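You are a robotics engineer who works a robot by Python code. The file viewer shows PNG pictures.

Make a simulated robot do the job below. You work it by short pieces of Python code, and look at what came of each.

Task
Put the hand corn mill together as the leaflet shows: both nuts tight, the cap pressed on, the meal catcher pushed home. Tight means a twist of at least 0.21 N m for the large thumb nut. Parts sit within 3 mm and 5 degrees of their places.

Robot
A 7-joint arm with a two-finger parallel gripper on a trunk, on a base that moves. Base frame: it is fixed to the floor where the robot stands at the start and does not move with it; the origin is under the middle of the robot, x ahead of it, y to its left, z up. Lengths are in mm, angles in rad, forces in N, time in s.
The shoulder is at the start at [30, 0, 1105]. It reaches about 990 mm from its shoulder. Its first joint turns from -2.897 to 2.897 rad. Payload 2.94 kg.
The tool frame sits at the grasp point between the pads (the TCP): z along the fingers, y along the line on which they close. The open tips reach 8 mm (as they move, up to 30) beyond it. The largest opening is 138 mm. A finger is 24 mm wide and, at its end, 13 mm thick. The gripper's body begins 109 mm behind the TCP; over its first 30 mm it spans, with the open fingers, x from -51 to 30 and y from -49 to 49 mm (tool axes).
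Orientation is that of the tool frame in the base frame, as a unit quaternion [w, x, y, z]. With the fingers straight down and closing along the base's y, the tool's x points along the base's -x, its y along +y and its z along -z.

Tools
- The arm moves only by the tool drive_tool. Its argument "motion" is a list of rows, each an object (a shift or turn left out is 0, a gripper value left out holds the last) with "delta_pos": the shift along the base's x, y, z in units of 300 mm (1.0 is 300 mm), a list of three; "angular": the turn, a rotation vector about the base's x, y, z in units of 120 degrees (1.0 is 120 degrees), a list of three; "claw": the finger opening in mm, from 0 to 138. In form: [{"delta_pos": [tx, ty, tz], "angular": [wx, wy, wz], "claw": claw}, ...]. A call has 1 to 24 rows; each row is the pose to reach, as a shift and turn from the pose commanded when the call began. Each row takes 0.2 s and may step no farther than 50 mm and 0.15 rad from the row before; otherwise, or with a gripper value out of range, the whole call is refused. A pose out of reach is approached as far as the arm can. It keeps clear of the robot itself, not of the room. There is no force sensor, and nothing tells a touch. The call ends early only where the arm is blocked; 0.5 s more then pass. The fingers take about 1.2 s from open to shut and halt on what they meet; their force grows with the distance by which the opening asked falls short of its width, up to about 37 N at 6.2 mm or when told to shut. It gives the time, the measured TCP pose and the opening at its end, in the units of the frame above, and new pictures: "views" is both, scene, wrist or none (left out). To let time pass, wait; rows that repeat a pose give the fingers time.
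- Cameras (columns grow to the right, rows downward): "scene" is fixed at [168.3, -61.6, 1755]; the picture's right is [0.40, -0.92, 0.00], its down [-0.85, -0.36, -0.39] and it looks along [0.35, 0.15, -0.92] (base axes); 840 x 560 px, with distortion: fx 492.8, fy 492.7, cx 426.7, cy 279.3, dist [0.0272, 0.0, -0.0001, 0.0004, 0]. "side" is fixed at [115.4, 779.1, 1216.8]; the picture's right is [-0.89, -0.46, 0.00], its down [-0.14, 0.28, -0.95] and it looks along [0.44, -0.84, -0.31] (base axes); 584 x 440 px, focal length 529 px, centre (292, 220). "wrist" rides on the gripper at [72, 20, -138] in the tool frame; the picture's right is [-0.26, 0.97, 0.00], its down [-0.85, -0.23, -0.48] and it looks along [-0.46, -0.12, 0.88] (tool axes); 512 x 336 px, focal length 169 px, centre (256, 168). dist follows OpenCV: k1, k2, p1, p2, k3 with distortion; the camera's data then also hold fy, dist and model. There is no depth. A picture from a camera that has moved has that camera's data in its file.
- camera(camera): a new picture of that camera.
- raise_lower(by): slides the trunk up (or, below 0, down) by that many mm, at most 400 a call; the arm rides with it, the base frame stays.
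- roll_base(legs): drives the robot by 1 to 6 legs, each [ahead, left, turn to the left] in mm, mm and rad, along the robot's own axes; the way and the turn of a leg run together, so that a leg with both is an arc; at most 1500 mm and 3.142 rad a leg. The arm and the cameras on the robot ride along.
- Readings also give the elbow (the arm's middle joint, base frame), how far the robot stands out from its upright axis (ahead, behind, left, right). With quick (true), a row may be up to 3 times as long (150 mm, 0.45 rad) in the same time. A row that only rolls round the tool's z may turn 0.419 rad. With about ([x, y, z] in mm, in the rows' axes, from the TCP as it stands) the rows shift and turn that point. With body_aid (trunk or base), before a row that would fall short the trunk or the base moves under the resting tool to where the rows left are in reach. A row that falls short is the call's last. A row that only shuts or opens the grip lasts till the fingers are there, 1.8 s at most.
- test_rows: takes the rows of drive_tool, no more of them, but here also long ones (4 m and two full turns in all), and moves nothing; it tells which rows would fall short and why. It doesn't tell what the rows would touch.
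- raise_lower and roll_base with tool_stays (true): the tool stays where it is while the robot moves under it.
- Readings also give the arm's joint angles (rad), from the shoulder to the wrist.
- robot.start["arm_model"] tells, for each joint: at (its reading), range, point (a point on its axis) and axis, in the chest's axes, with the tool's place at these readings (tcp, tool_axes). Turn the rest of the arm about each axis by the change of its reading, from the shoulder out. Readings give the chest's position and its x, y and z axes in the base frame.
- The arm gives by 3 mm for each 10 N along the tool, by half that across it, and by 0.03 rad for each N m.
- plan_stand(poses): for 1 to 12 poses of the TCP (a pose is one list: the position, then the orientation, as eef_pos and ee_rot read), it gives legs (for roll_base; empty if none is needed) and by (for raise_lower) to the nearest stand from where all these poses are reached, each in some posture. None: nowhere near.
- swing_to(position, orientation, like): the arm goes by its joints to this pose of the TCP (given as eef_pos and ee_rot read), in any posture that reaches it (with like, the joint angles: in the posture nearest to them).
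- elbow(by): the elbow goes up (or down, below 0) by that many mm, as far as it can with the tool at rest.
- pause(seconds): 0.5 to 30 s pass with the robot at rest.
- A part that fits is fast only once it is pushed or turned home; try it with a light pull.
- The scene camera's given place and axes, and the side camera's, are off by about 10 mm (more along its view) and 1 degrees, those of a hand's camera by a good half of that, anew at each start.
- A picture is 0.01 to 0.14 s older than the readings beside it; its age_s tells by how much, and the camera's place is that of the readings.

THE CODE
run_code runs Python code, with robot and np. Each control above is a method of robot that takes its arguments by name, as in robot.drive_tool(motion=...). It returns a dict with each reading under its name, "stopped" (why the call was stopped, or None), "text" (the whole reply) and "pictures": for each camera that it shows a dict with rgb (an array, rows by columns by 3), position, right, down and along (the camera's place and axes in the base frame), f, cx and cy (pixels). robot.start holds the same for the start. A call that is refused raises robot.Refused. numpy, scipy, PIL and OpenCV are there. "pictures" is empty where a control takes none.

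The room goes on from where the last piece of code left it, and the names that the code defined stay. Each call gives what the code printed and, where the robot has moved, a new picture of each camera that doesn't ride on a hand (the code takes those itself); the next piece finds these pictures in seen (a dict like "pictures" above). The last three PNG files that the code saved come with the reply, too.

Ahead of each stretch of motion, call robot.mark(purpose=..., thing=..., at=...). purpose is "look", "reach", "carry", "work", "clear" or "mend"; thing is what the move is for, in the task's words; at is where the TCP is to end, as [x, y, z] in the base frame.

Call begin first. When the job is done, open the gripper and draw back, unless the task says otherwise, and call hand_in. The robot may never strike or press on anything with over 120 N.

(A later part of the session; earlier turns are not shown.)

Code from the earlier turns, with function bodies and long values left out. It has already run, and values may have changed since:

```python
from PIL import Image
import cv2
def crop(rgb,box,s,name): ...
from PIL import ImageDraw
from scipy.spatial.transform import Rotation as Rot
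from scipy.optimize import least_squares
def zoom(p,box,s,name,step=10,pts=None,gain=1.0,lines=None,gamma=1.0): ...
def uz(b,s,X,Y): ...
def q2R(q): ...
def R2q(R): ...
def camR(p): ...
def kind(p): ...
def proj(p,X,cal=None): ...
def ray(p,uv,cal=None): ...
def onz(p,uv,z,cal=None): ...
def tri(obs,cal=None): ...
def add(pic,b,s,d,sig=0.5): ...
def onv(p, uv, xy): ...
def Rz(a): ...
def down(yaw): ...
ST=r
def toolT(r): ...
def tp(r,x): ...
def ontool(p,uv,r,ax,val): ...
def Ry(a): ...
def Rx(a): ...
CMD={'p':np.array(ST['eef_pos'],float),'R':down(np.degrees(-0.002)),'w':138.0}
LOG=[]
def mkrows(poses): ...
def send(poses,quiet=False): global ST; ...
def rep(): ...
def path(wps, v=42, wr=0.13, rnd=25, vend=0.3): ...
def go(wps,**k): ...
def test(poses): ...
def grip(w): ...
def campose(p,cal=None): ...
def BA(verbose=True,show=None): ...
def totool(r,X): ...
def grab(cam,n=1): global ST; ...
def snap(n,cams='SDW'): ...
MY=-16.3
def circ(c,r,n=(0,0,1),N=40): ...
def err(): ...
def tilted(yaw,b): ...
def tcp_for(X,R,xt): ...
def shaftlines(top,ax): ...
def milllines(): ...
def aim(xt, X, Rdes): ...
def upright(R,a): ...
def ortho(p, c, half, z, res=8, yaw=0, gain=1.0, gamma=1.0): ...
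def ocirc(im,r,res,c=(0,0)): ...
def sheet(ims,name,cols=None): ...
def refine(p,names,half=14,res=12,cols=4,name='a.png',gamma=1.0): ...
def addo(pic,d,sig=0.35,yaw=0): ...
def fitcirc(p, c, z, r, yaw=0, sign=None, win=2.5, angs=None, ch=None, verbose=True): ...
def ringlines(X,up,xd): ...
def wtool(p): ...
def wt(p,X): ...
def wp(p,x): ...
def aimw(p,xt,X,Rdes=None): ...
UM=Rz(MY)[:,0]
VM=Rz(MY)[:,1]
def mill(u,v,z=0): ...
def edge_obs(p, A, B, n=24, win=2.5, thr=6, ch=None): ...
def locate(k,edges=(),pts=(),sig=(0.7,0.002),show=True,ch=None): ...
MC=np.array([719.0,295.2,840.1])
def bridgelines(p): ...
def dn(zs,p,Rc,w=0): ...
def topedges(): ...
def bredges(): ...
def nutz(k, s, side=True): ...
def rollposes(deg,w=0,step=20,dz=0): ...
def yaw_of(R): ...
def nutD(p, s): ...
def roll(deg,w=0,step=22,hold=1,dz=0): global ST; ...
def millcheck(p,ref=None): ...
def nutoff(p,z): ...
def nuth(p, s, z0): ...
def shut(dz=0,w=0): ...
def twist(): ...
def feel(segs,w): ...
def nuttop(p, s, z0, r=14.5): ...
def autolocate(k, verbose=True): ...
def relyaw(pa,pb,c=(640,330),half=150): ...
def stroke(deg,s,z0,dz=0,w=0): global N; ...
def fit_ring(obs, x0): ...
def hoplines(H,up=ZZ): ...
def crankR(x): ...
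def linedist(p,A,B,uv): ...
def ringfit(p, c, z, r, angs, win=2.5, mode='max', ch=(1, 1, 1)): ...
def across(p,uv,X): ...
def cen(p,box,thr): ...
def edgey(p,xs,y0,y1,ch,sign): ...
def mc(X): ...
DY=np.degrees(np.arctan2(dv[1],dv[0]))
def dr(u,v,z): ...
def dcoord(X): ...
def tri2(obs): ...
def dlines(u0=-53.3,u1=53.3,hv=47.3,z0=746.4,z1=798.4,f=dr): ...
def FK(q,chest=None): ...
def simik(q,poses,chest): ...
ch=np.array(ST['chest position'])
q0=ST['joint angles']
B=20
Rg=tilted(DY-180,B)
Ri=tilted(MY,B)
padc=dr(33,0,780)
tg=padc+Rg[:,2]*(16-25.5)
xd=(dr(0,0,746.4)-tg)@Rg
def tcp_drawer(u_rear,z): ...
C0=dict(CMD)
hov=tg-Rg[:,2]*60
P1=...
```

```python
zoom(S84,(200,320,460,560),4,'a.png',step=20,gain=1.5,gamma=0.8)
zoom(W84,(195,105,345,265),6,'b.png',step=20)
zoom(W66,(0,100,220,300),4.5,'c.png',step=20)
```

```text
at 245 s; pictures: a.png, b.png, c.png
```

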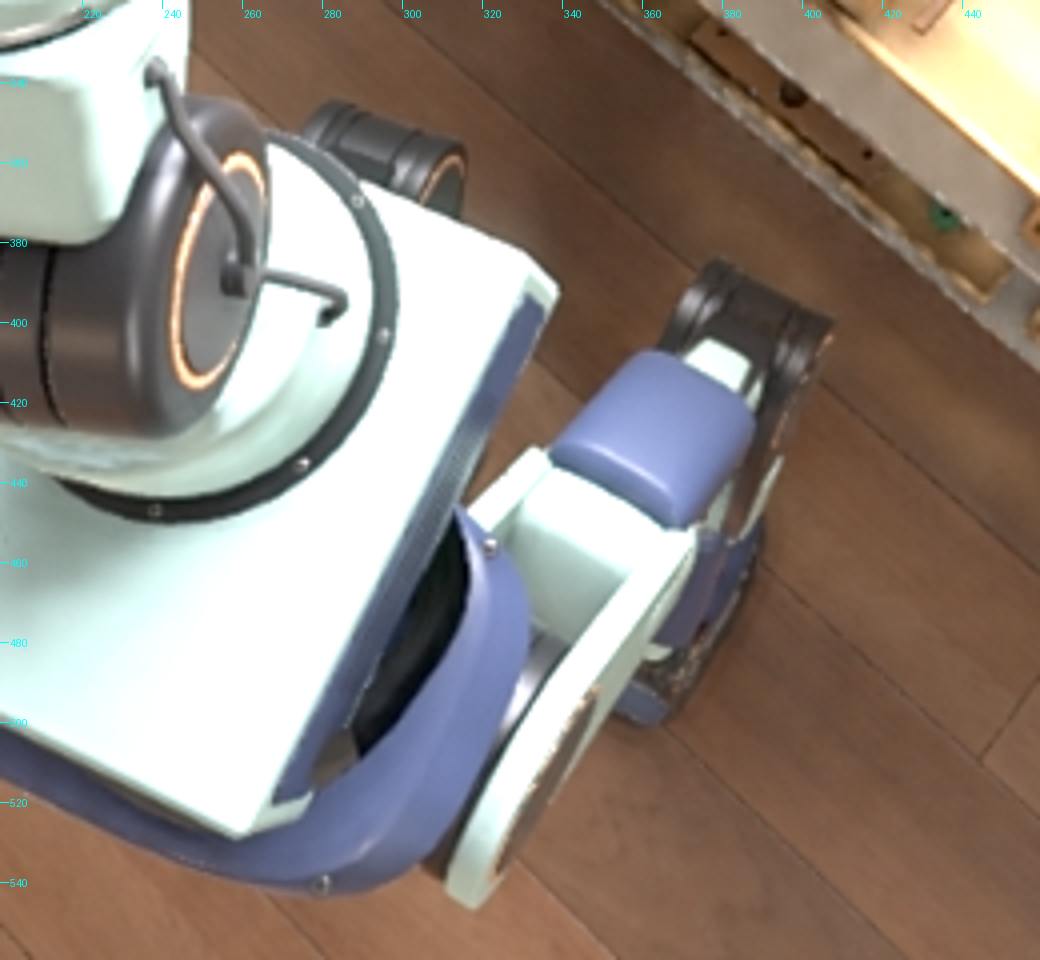

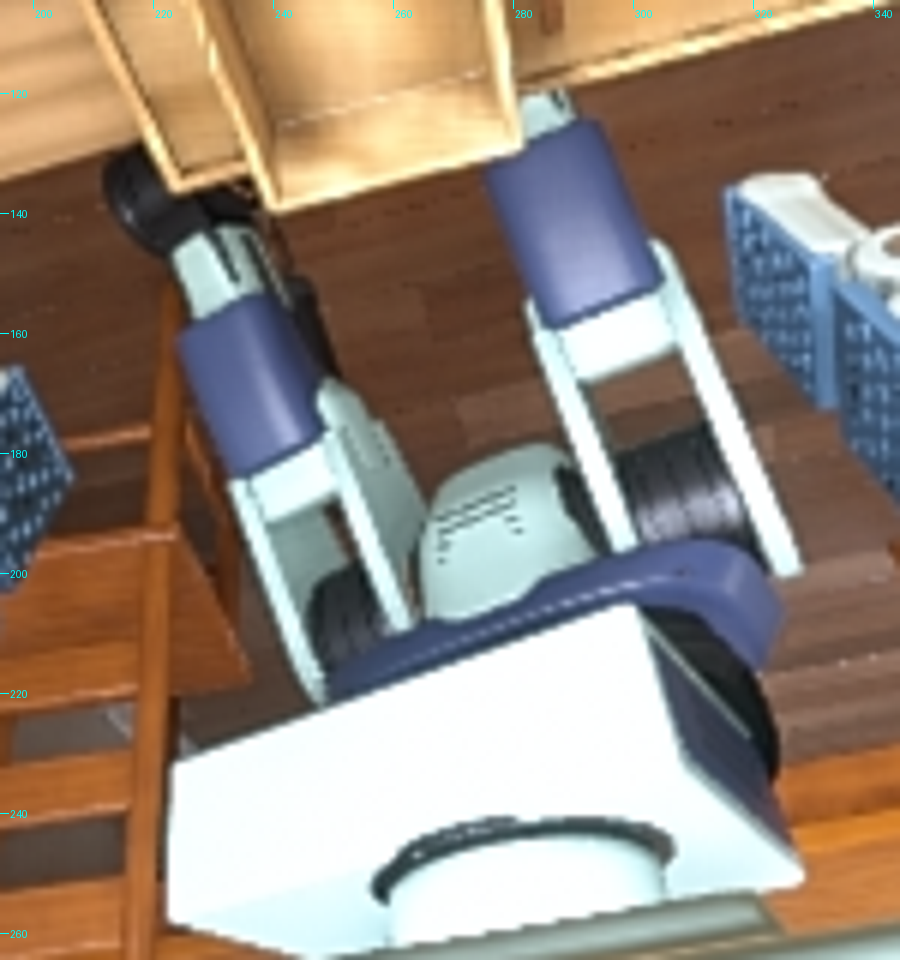

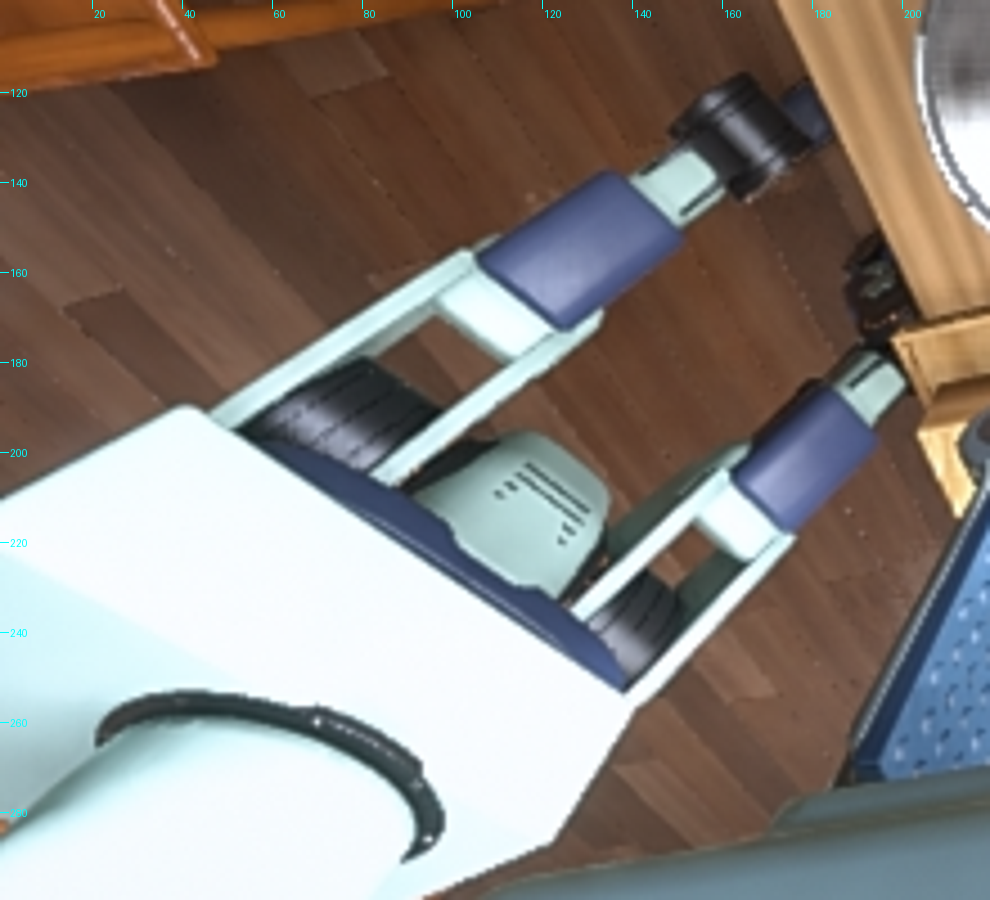

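```python
def tri3(obs,X0):
    s=least_squares(lambda X:np.concatenate([proj(p,X)-uv for p,uv in obs]),X0); return s.x.round(),s.fun.round(1)
print('L knee',tri3([(W66,(163.3,130)),(W84,(224,137.5)),(S84,(295,364))],[350,330,400]))
print('L hip',tri3([(W66,(74,196)),(W84,(255,209))],[150,330,700]))
print('R hip',tri3([(W66,(139,240)),(W84,(308,190))],[150,130,700]))
print('R knee',tri3([(W66,(200,176)),(S84,(386,407))],[350,130,400]))
U17=Rz(-17.4)[:,0]
for z in (700,500,400,300,150,0):
    print(z,[ (onz(S84,uv,z)@U17).round() for uv in ((370,335),(440,394),(425,345))])
zoom(D84,(200,340,400,440),6,'a.png',step=20,gain=1.8,gamma=0.8)
zoom(S84,(280,220,640,560),3,'b.png',step=20,gain=1.6,gamma=0.8)
```

```text
L knee (array([303., 360., 450.]), array([ 1.3,  1.4,  1. , -1.4, -2. , -0.7]))
L hip (array([ 99., 349., 753.]), array([ 0.2, -0.3,  0.3,  0.6]))
R hip (array([121., 109., 765.]), array([-0.4,  0.7, -0.4, -0.8]))
R knee (array([296.,  93., 455.]), array([ 2.7,  1.1, -1.5,  0.2]))
700 [np.float64(333.0), np.float64(337.0), np.float64(395.0)]
500 [np.float64(361.0), np.float64(365.0), np.float64(434.0)]
400 [np.float64(375.0), np.float64(380.0), np.float64(454.0)]
300 [np.float64(389.0), np.float64(394.0), np.float64(474.0)]
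150 [np.float64(410.0), np.float64(415.0), np.float64(504.0)]
0 [np.float64(431.0), np.float64(437.0), np.float64(534.0)]
at 245 s; pictures: a.png, b.png
```

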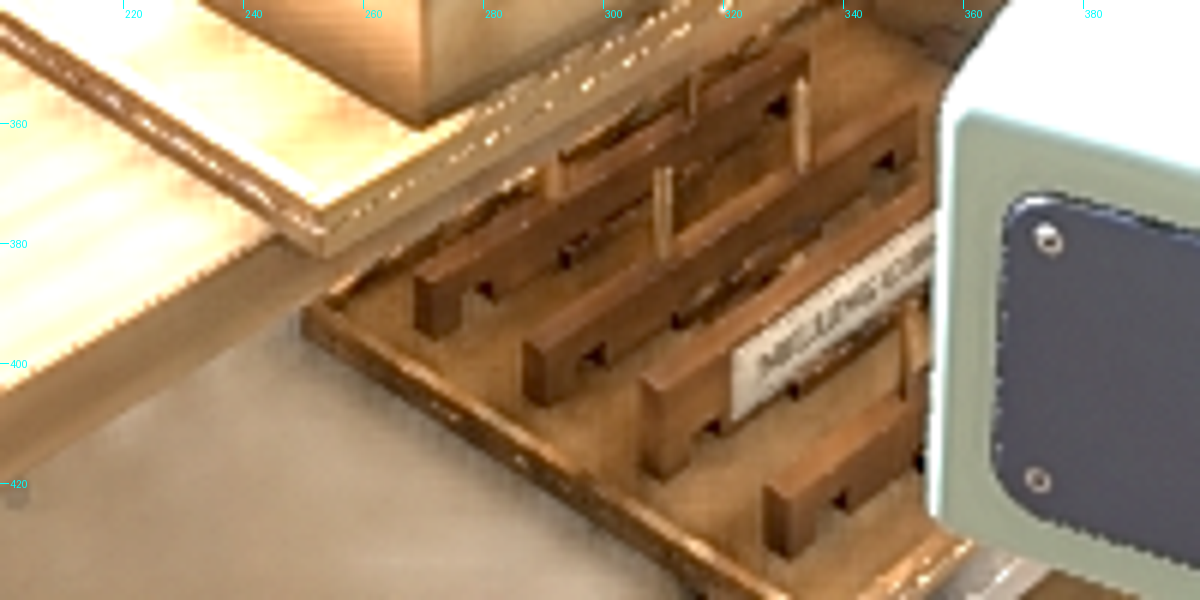

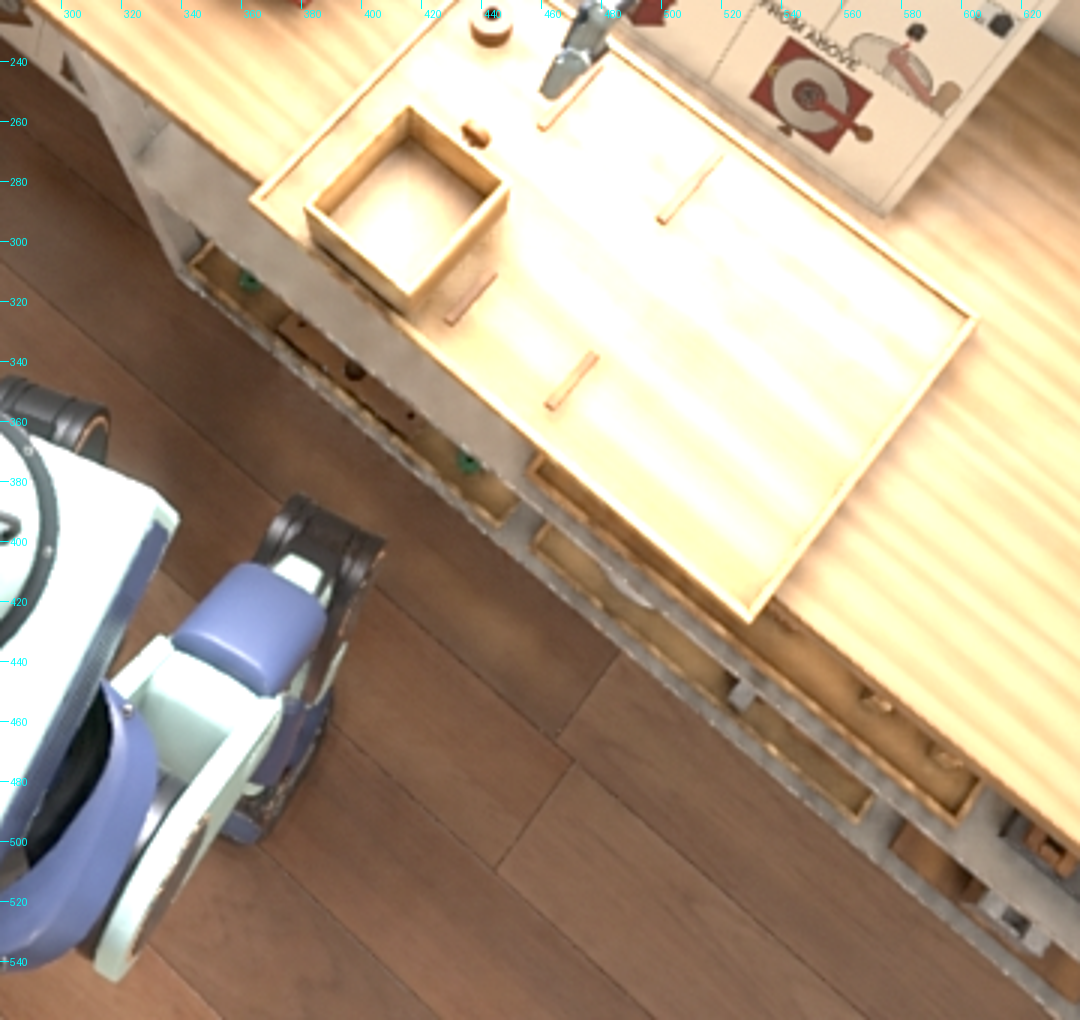

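```python
ST=robot.raise_lower(by=-90); LOG.append(ST); print(ST['text'])
CMD['p']=CMD['p']+[0,0,-90]
snap(85)
zoom(W85,(156,30,376,200),5,'a.png',step=20,lines=[proj(W85,l) for l in dlines()])
```

```text
time: 247.1
eef_pos: [565.8, 80.7, 905.6]
ee_rot: [-0.028, 0.974, -0.149, -0.17]
gripper_width: 122.4
joint angles: [-0.3, 0.641, -0.923, 1.681, 0.405, 1.424, 2.705]
elbow: [411.8, 274.1, 1288.3]
trunk travel left (down, up): [-235.0, 219.0]
robot x, y, heading: [153.7, 233.0, -0.002]
stands out: [561.0, 283.0, 283.0, 283.0]
chest position: [151.8, 228.9, 1013.8]
chest axes: [[1.0, 0.0, 0.0], [0.0, 1.0, 0.0], [0.0, 0.0, 1.0]]
t 247.1 pos [565.8  80.7 905.6] err [ 0.6 -0.6  0.3] rot err deg [ 0.16 -0.22  0.24] w 122.4 q [-0.3, 0.641, -0.923, 1.681, 0.405, 1.424, 2.705]
at 247 s; pictures: scene, side, a.png
```

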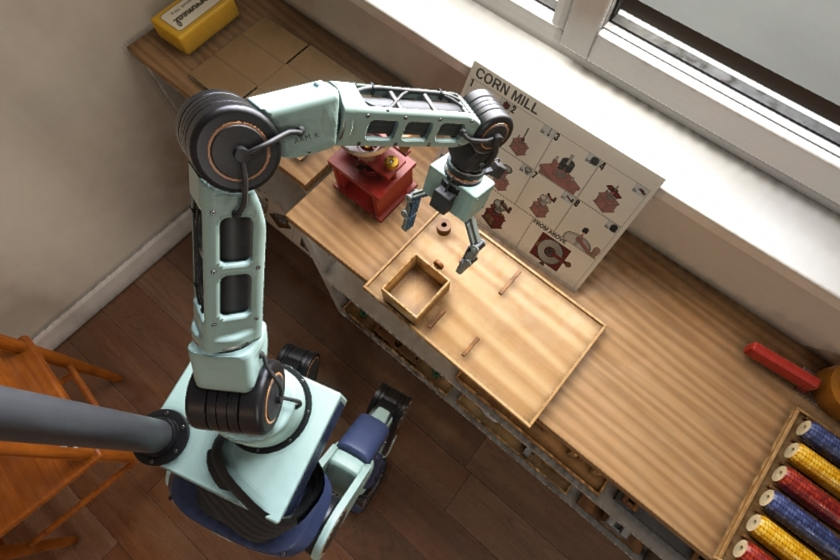

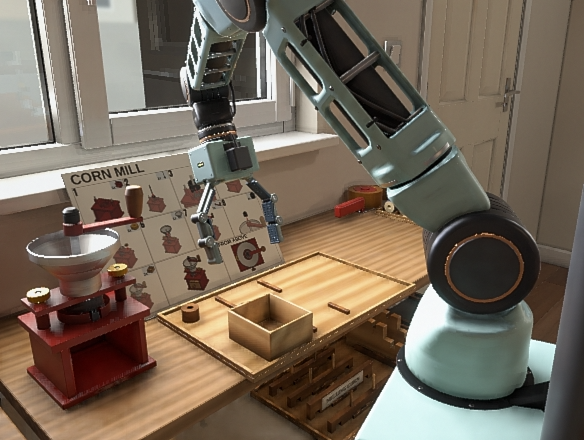

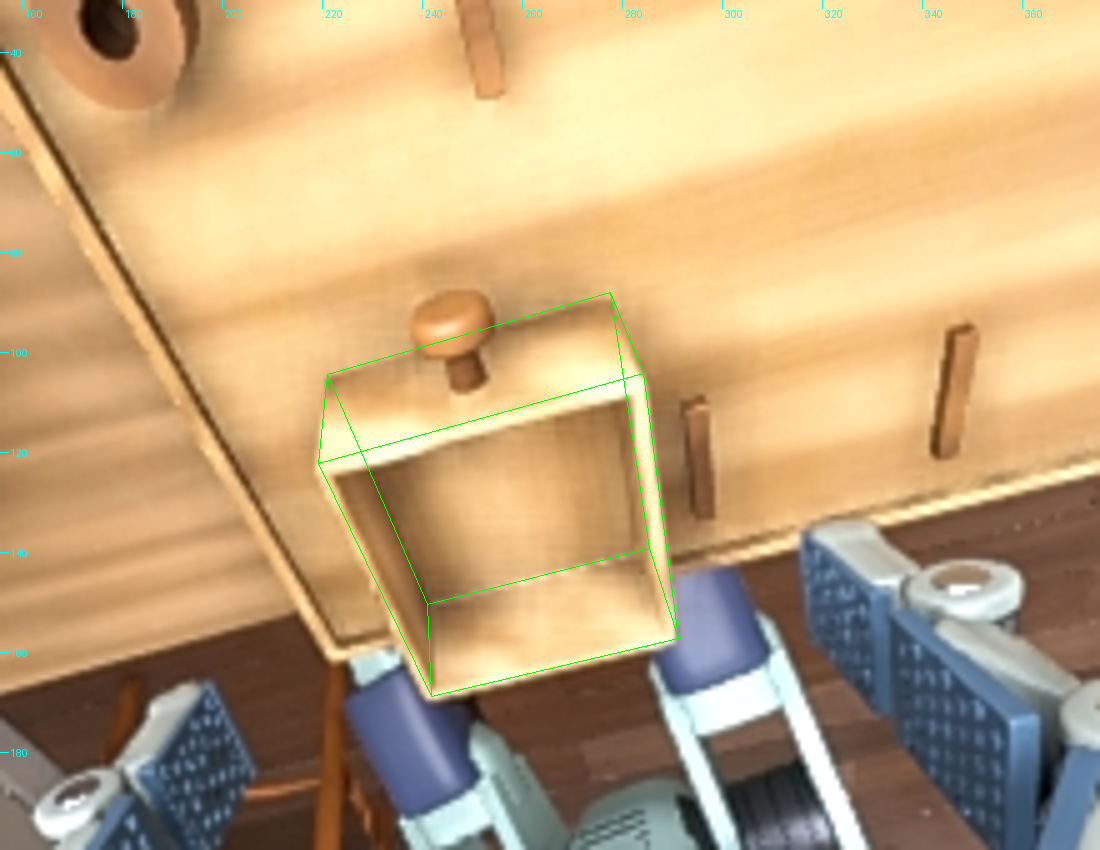

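```python
P=path([(tg-Rg[:,2]*50,Rg,120),(tg,Rg,114)],v=34,rnd=30)
send(P+[(tg,Rg,86)])
snap(86)
zoom(W86,(136,30,396,260),4.5,'a.png',step=20,lines=[proj(W86,l) for l in dlines()])
zoom(D86,(205,230,325,370),7,'b.png',step=20,lines=[proj(D86,l) for l in dlines()])
```

```text
t 249.4 pos [546.7  89.3 788.4] err [ 1.1  1.8 -0.5] rot err deg [-0.1  -0.3   0.17] w 97.0 q [-0.262, 0.782, -0.824, 1.845, 0.531, 1.15, 2.627]
t 249.4 pos [546.7  89.3 788.4] err [ 1.1  1.8 -0.5] rot err deg [-0.1  -0.3   0.17] w 97.0 q [-0.262, 0.782, -0.824, 1.845, 0.531, 1.15, 2.627]
at 249 s; pictures: scene, side, a.png, b.png
```

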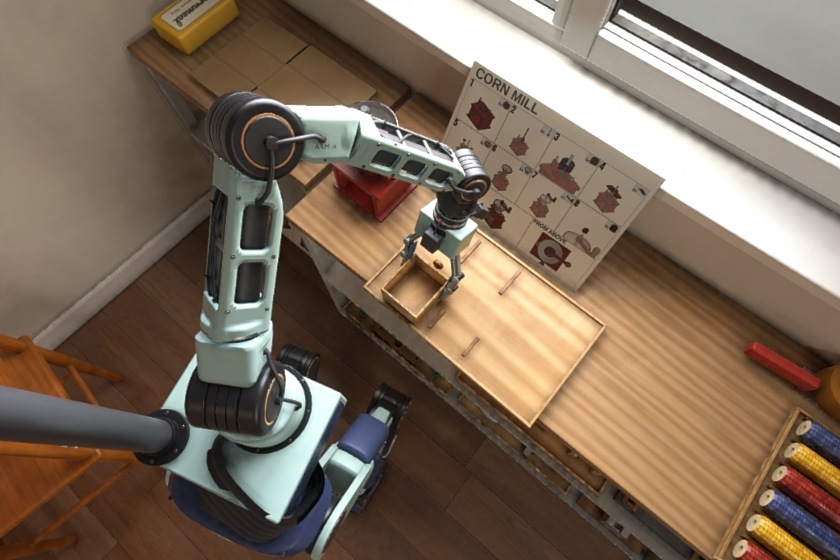

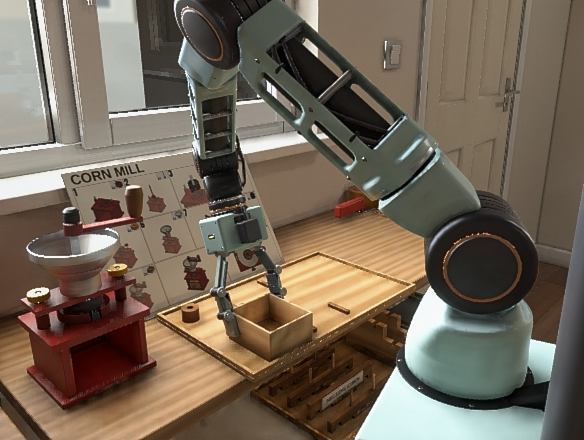

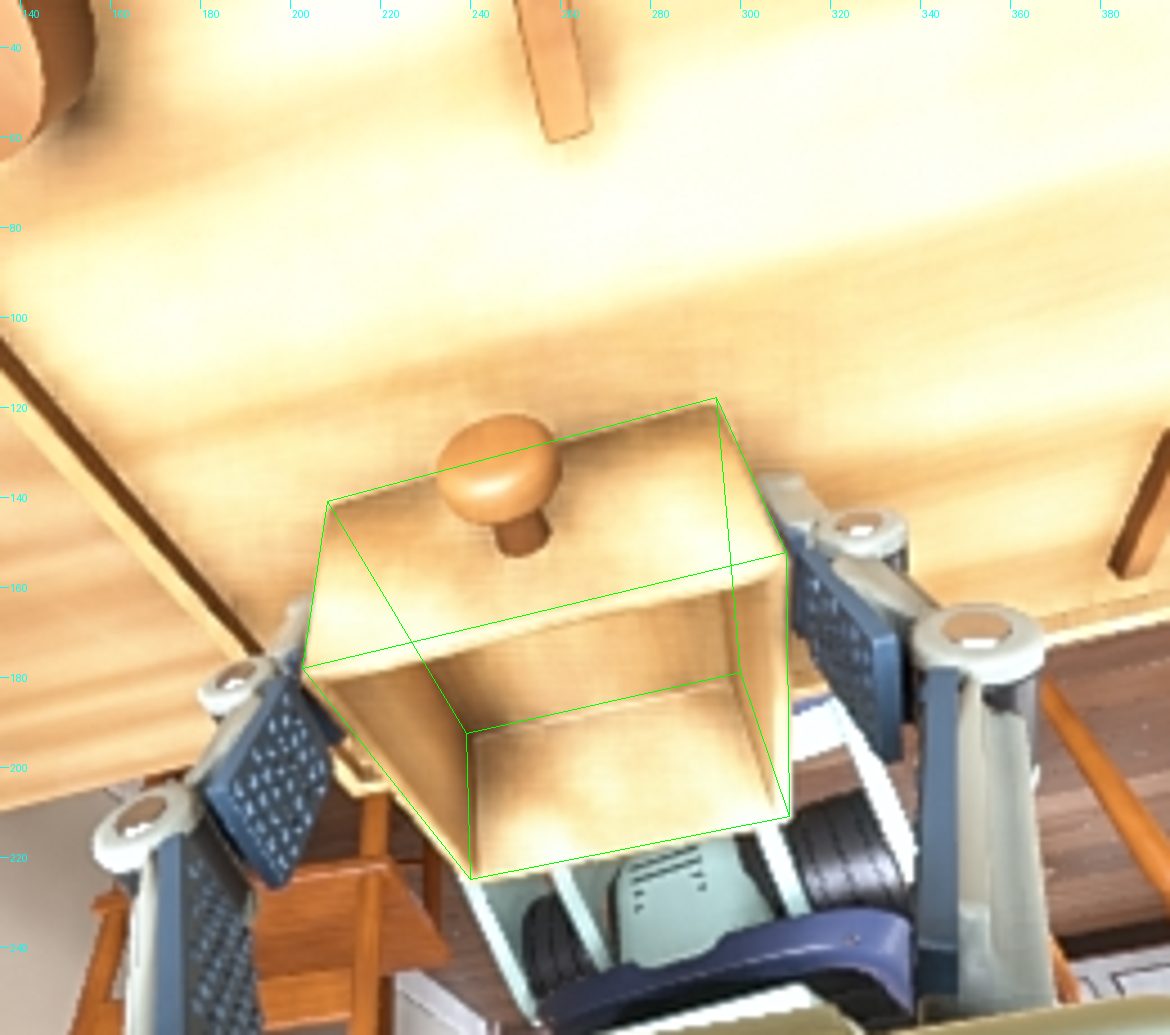

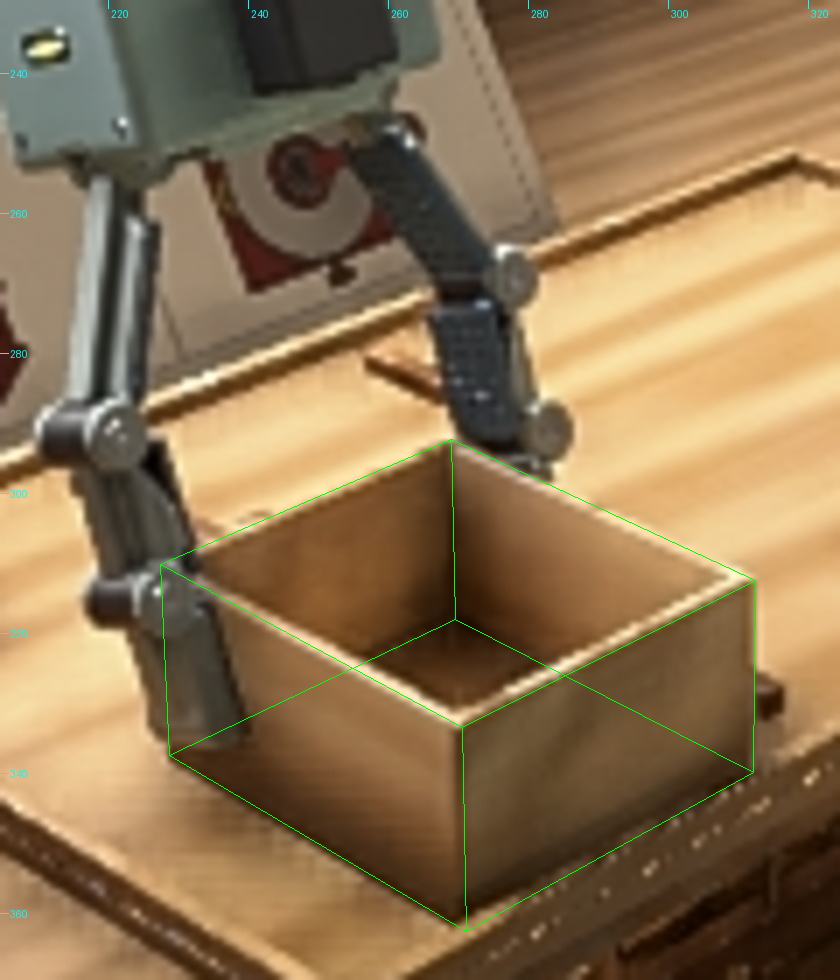

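```python
Rw,tw=wtool(W86)
xd=(dr(-0.5,0,746.4)-tw)@Rw; Rd_t=Rw.T@Rz(DY)   # drawer frame in the tool
s=least_squares(lambda x:proj(D86,dr(x[0],49,x[1]))-(239.5,334.8),[20,765]); print('finger leading corner',s.x)
Rdes=Rz(MY+180)@Rd_t.T
Ri=Rdes@Rw.T@CMD['R']; print(np.degrees(Rot.from_matrix(Ri@tilted(MY,B).T).as_rotvec()).round(2), xd)
def tcp_drawer(u_rear,z,v=-1): X=mill(u_rear-53.3,v); X[2]=z; return X-Rdes@xd
pre=tcp_drawer(-76,757); print(pre)
P2=path([(tg+[0,0,40],None,86),((515,105,842),tilted(-168,B),86),((495,140,842),tilted(-138,B),86),((490,195,838),tilted(-105,B),86),((512,283,824),tilted(-55,B),86),(pre+[-14,1,6],tilted(-22,B),86),(pre,Ri,86)],v=32,wr=0.115,rnd=25)
print(len(P2))
obs=[('knob',np.array([691.6,201.6]),12,960,1018),('hopper',MC[:2],63,890,955),('cap',MC[:2],14,950,1005)]
pts=np.array([[x,y,z] for x in (50,100) for y in (-5,45) for z in (-160,-115)]+[[x,y,z] for x in (-51,35) for y in (-50,50) for z in (-109,-190)]+[[x,y,0] for x in (-12,12) for y in (-72,72)])
cor=np.array([xd+Rd_t@np.array([u,v,z]) for u in (-53,78) for v in (-48,48) for z in (0,52)])
md={}
for p,R,w in P2:
    X=p+np.vstack([pts,cor])@R.T
    for n,c,r,z0,z1 in obs:
        d=np.hypot(np.clip(np.linalg.norm(X[:,:2]-c,axis=1)-r,0,None),np.clip(np.maximum(z0-X[:,2],X[:,2]-z1),0,None)).min(); md[n]=min(md.get(n,1e9),round(d))
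    m=np.array([mc(x) for x in X]); d=np.linalg.norm(np.clip(np.abs(m-[0,0,790])-[64,75,50],0,None),axis=1).min(); md['body']=min(md.get('body',1e9),round(d))
print(md)
Q=simik(ST['joint angles'],P2+path([(pre,Ri,86)])[-1:]+[(tcp_drawer(3,749.5),Ri,86),(tcp_drawer(80,749.5),Ri,86)],np.array(ST['chest position'])); print(Q[::4].round(2),Q[-3:].round(2))
print(robot.test_rows(motion=mkrows(P2[1:25]))['text'])
```

```text
finger leading corner [ 21.31518709 765.50450323]
[ 0. -0. -0.] [-20.64068135   0.64007913  50.95814497]
[559.24921089 340.1424852  797.98709565]
31
{'knob': 37, 'hopper': 47, 'cap': 96, 'body': 12}
[[-0.27  0.76 -0.84  1.84  0.51  1.18  2.64]
 [-0.39  0.62 -0.86  1.93  0.33  1.14  2.47]
 [-0.55  0.48 -0.84  2.08  0.14  0.99  2.29]
 [-0.73  0.36 -0.8   2.23 -0.05  0.85  2.17]
 [-0.88  0.26 -0.74  2.33 -0.23  0.74  2.07]
 [-0.97  0.23 -0.65  2.39 -0.37  0.62  1.92]
 [-0.99  0.22 -0.57  2.43 -0.49  0.47  1.7 ]
 [-0.9   0.28 -0.45  2.41 -0.53  0.29  1.36]
 [-0.51  0.42 -0.23  2.2  -0.4   0.26  0.97]] [[-0.81  0.3  -0.39  2.4  -0.53  0.24  1.23]
 [-0.51  0.42 -0.23  2.2  -0.4   0.26  0.97]
 [-0.3   0.53 -0.1   1.97 -0.33  0.35  0.8 ]]
every row is in reach
at 249 s; pictures: scene, side
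```

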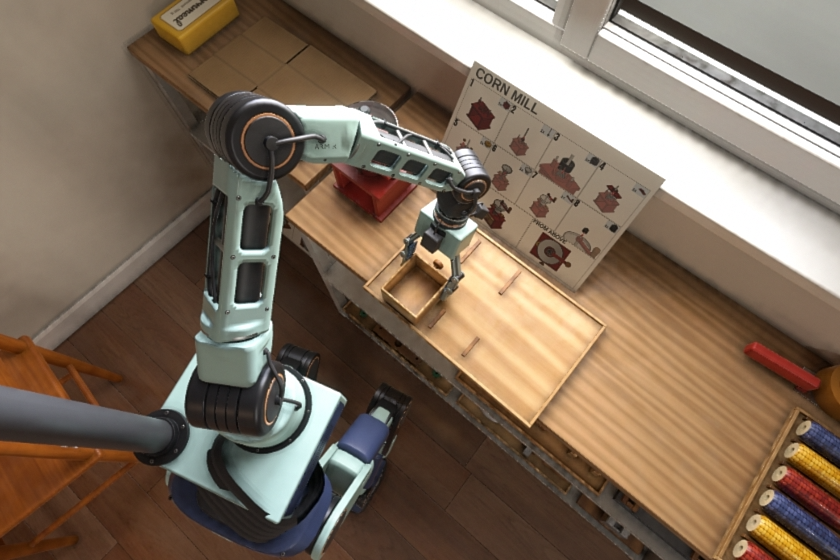

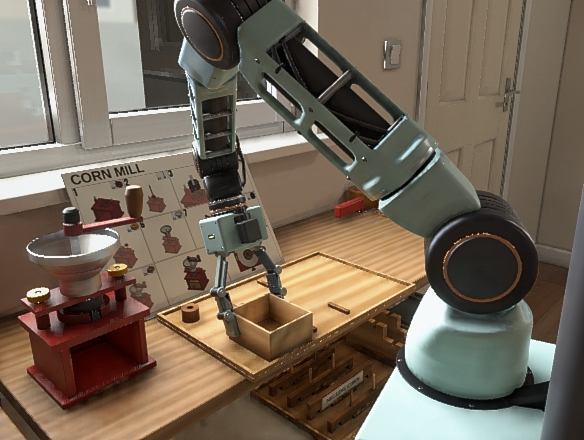

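```python
robot.mark(purpose="carry",thing="meal catcher",at=tcp_drawer(6,749.3).round(1).tolist())
send(path([(tg+[0,0,40],None,86),((515,105,842),tilted(-168,B),86)],v=22,wr=0.115,rnd=25))
snap(87)
def inhand(p):
    R,t=wtool(p); f=lambda u,v,z: t+R@(xd+Rd_t@np.array([u,v,z-746.4])); return dlines(hv=48,f=f)
zoom(W87,(176,100,336,240),6,'a.png',step=20,lines=[proj(W87,l) for l in inhand(W87)])
```

```text
t 251.6 pos [514.9 106.5 842.5] err [-0.1  1.5  0.5] rot err deg [0.01 0.04 0.01] w 97.0 q [-0.45, 0.562, -0.857, 1.988, 0.253, 1.082, 2.393]
t 251.6 pos [514.9 106.5 842.5] err [-0.1  1.5  0.5] rot err deg [0.01 0.04 0.01] w 97.0 q [-0.45, 0.562, -0.857, 1.988, 0.253, 1.082, 2.393]
at 252 s; pictures: scene, side, a.png
```

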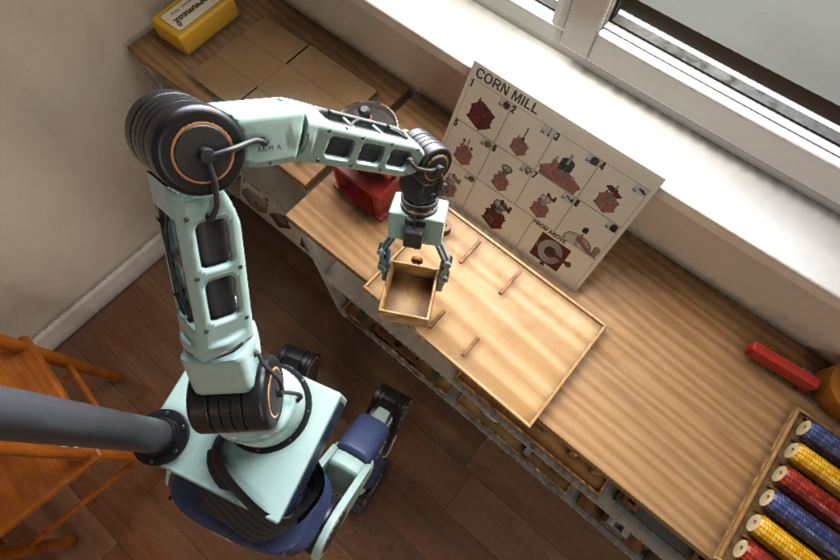

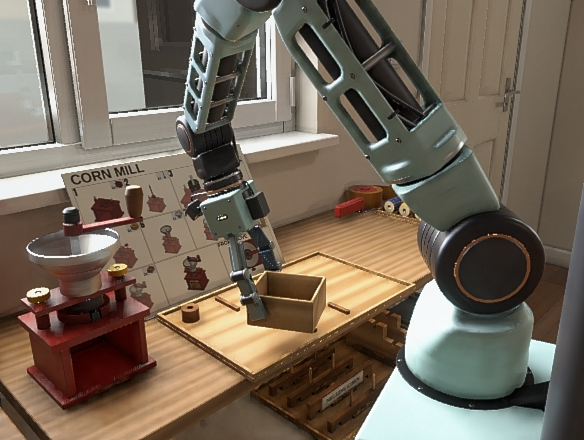

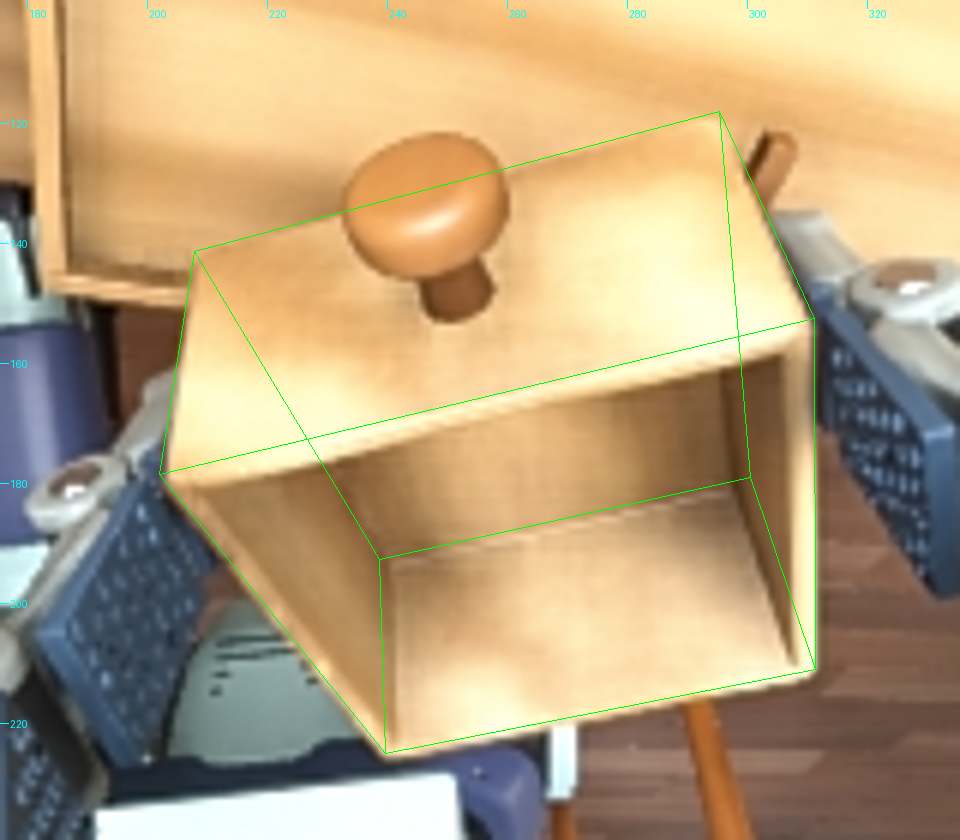

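```python
P2=path([((495,140,842),tilted(-138,B),86),((490,195,838),tilted(-105,B),86),((512,283,824),tilted(-55,B),86),(pre+[-14,1,6],tilted(-22,B),86),(pre,Ri,86)],v=32,wr=0.128,rnd=25)
print(len(P2)); send(P2)
snap(88)
def openlines(vl=51.5,vr=-53,uf=-57,ub=50):
    f=lambda u,v,z: mill(u,v)+[0,0,z-MC[2]]
    return [np.array([f(uf,vl,829),f(uf,vl,748.9),f(ub,vl,748.9),f(ub,vr,748.9),f(uf,vr,748.9),f(uf,vr,829)]),np.array([f(-63,74,748.9),f(-63,-74,748.9)]),np.array([f(-60,75,840.1),f(-60,-75,840.1)])]
zoom(W88,(176,100,356,290),5.5,'a.png',step=20,lines=[proj(W88,l) for l in openlines()+inhand(W88)[1:2]])
zoom(D88,(20,270,260,440),5,'b.png',step=20,lines=[proj(D88,l) for l in inhand(W88)])
zoom(S88,(280,140,420,280),7,'c.png',step=20,lines=[proj(S88,l) for l in inhand(W88)[1:2]+openlines()[:1]])
```

```text
23
t 256.6 pos [560.3 340.7 798. ] err [1.1 0.6 0. ] rot err deg [ 0.02  0.22 -0.17] w 97.0 q [-0.784, 0.3, -0.37, 2.391, -0.532, 0.241, 1.232]
t 256.6 pos [560.3 340.7 798. ] err [1.1 0.6 0. ] rot err deg [ 0.02  0.22 -0.17] w 97.0 q [-0.784, 0.3, -0.37, 2.391, -0.532, 0.241, 1.232]
at 257 s; pictures: scene, side, a.png, b.png, c.png
```

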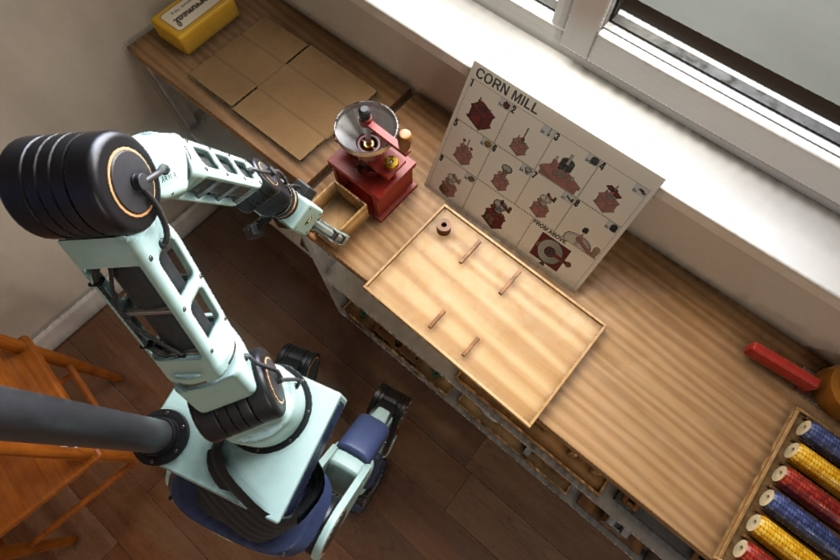

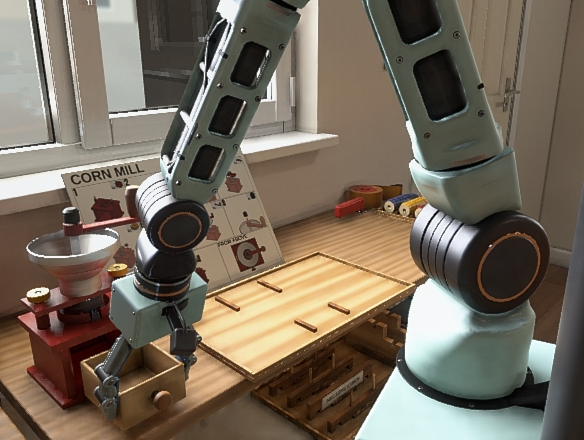

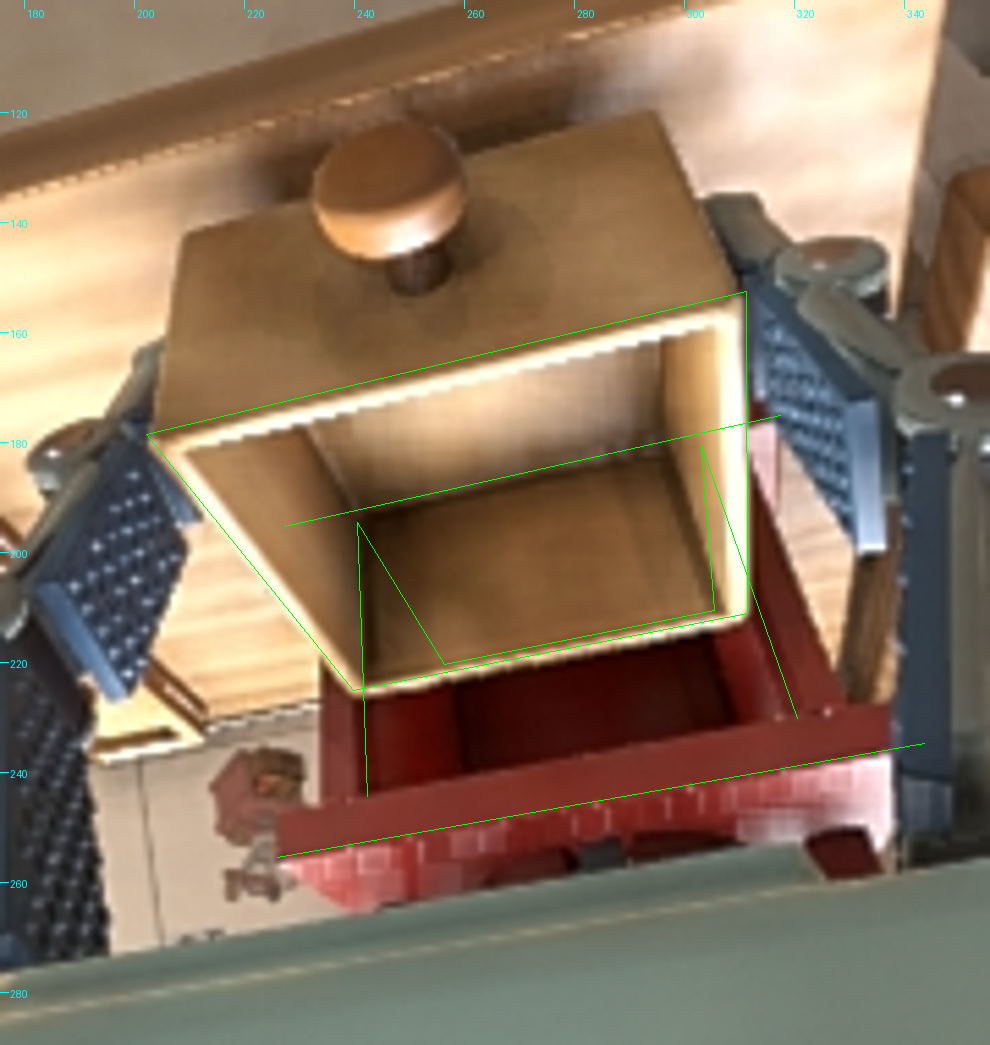

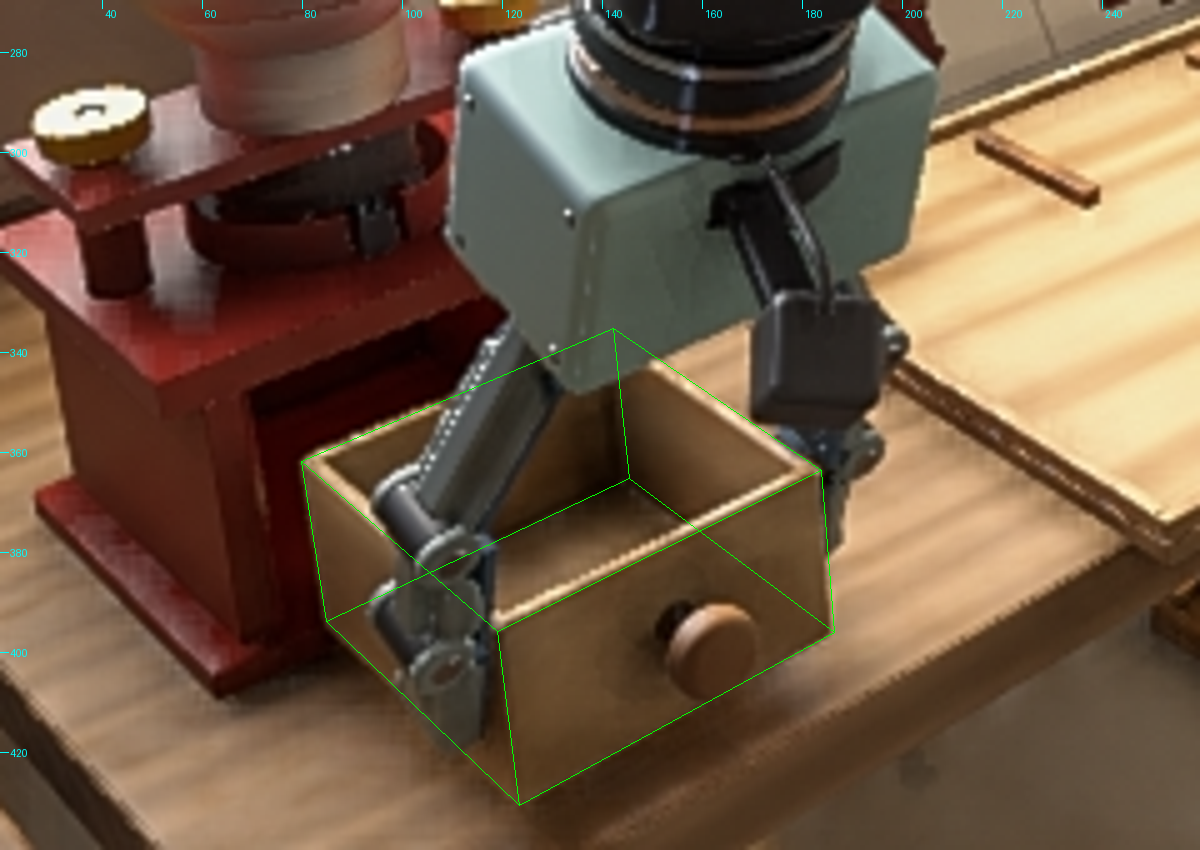

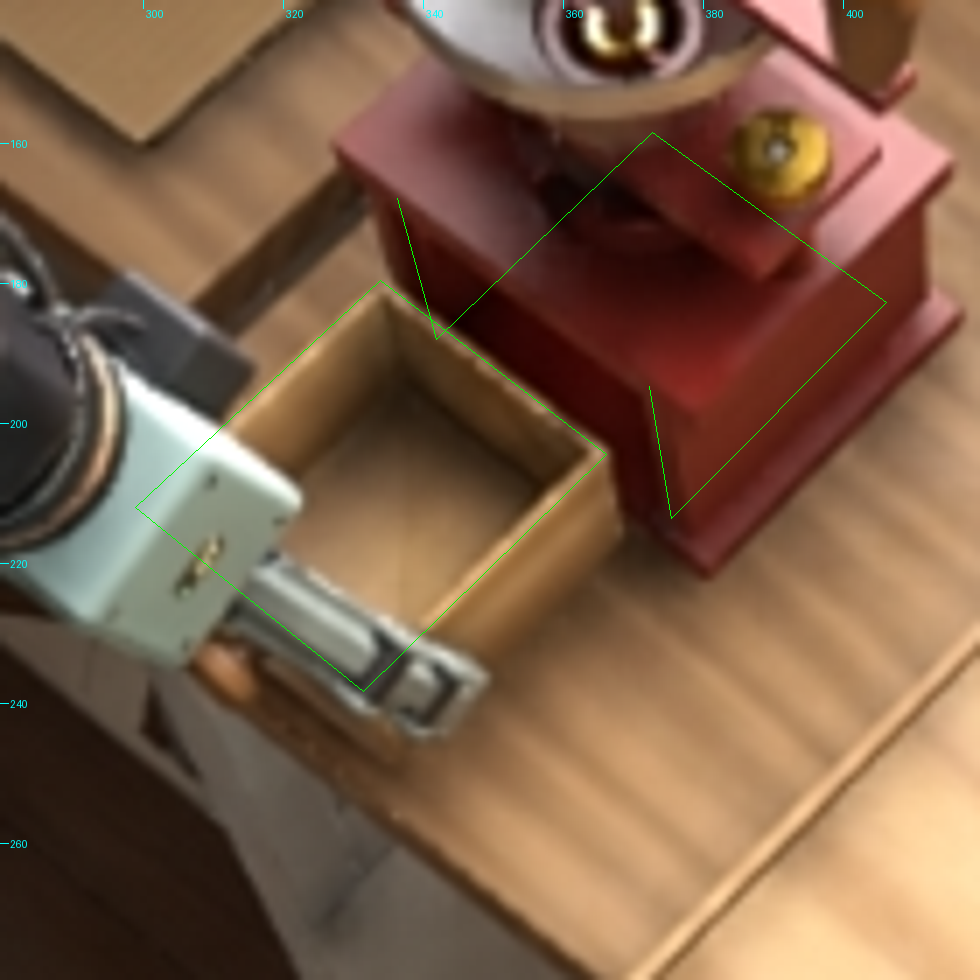

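```python
def front(p,u,res=7,gain=1.5,gamma=0.8,z0=740,z1=845,hv=80):
    gv=hv-(np.arange(int(2*hv*res))+.5)/res; gz=z1-(np.arange(int((z1-z0)*res))+.5)/res
    X=np.array([MC[0],MC[1],0])+u*UM+gv[None,:,None]*VM+gz[:,None,None]*np.array([0,0,1.])
    uv=proj(p,X).astype(np.float32); im=cv2.remap(p['rgb'],uv[...,0],uv[...,1],cv2.INTER_CUBIC)
    im=Image.fromarray(np.clip(255*(im/255.*gain)**gamma,0,255).astype(np.uint8)); d=ImageDraw.Draw(im)
    for v in range(-hv,hv+1,10): x=(hv-v)*res; d.line([x,0,x,10],fill=(0,255,255)); d.text((x+2,10),str(v),fill=(0,255,255))
    for z in range(z0,z1,10): y=(z1-z)*res; d.line([0,y,10,y],fill=(0,255,255)); d.text((12,y-5),str(z),fill=(0,255,255))
    return im
sheet([front(W88,-58,z0=790),front(D72,-58)],'a.png',cols=1)
L=inhand(W88); print([mc(x) for x in L[0][:4]])
```

```text
[array([-74.8,  46.1, 757.8]), array([-181.4,   46.8,  757.8]), array([-182. ,  -49.2,  757.8]), array([-75.4, -49.9, 757.9])]
at 257 s; pictures: a.png
```

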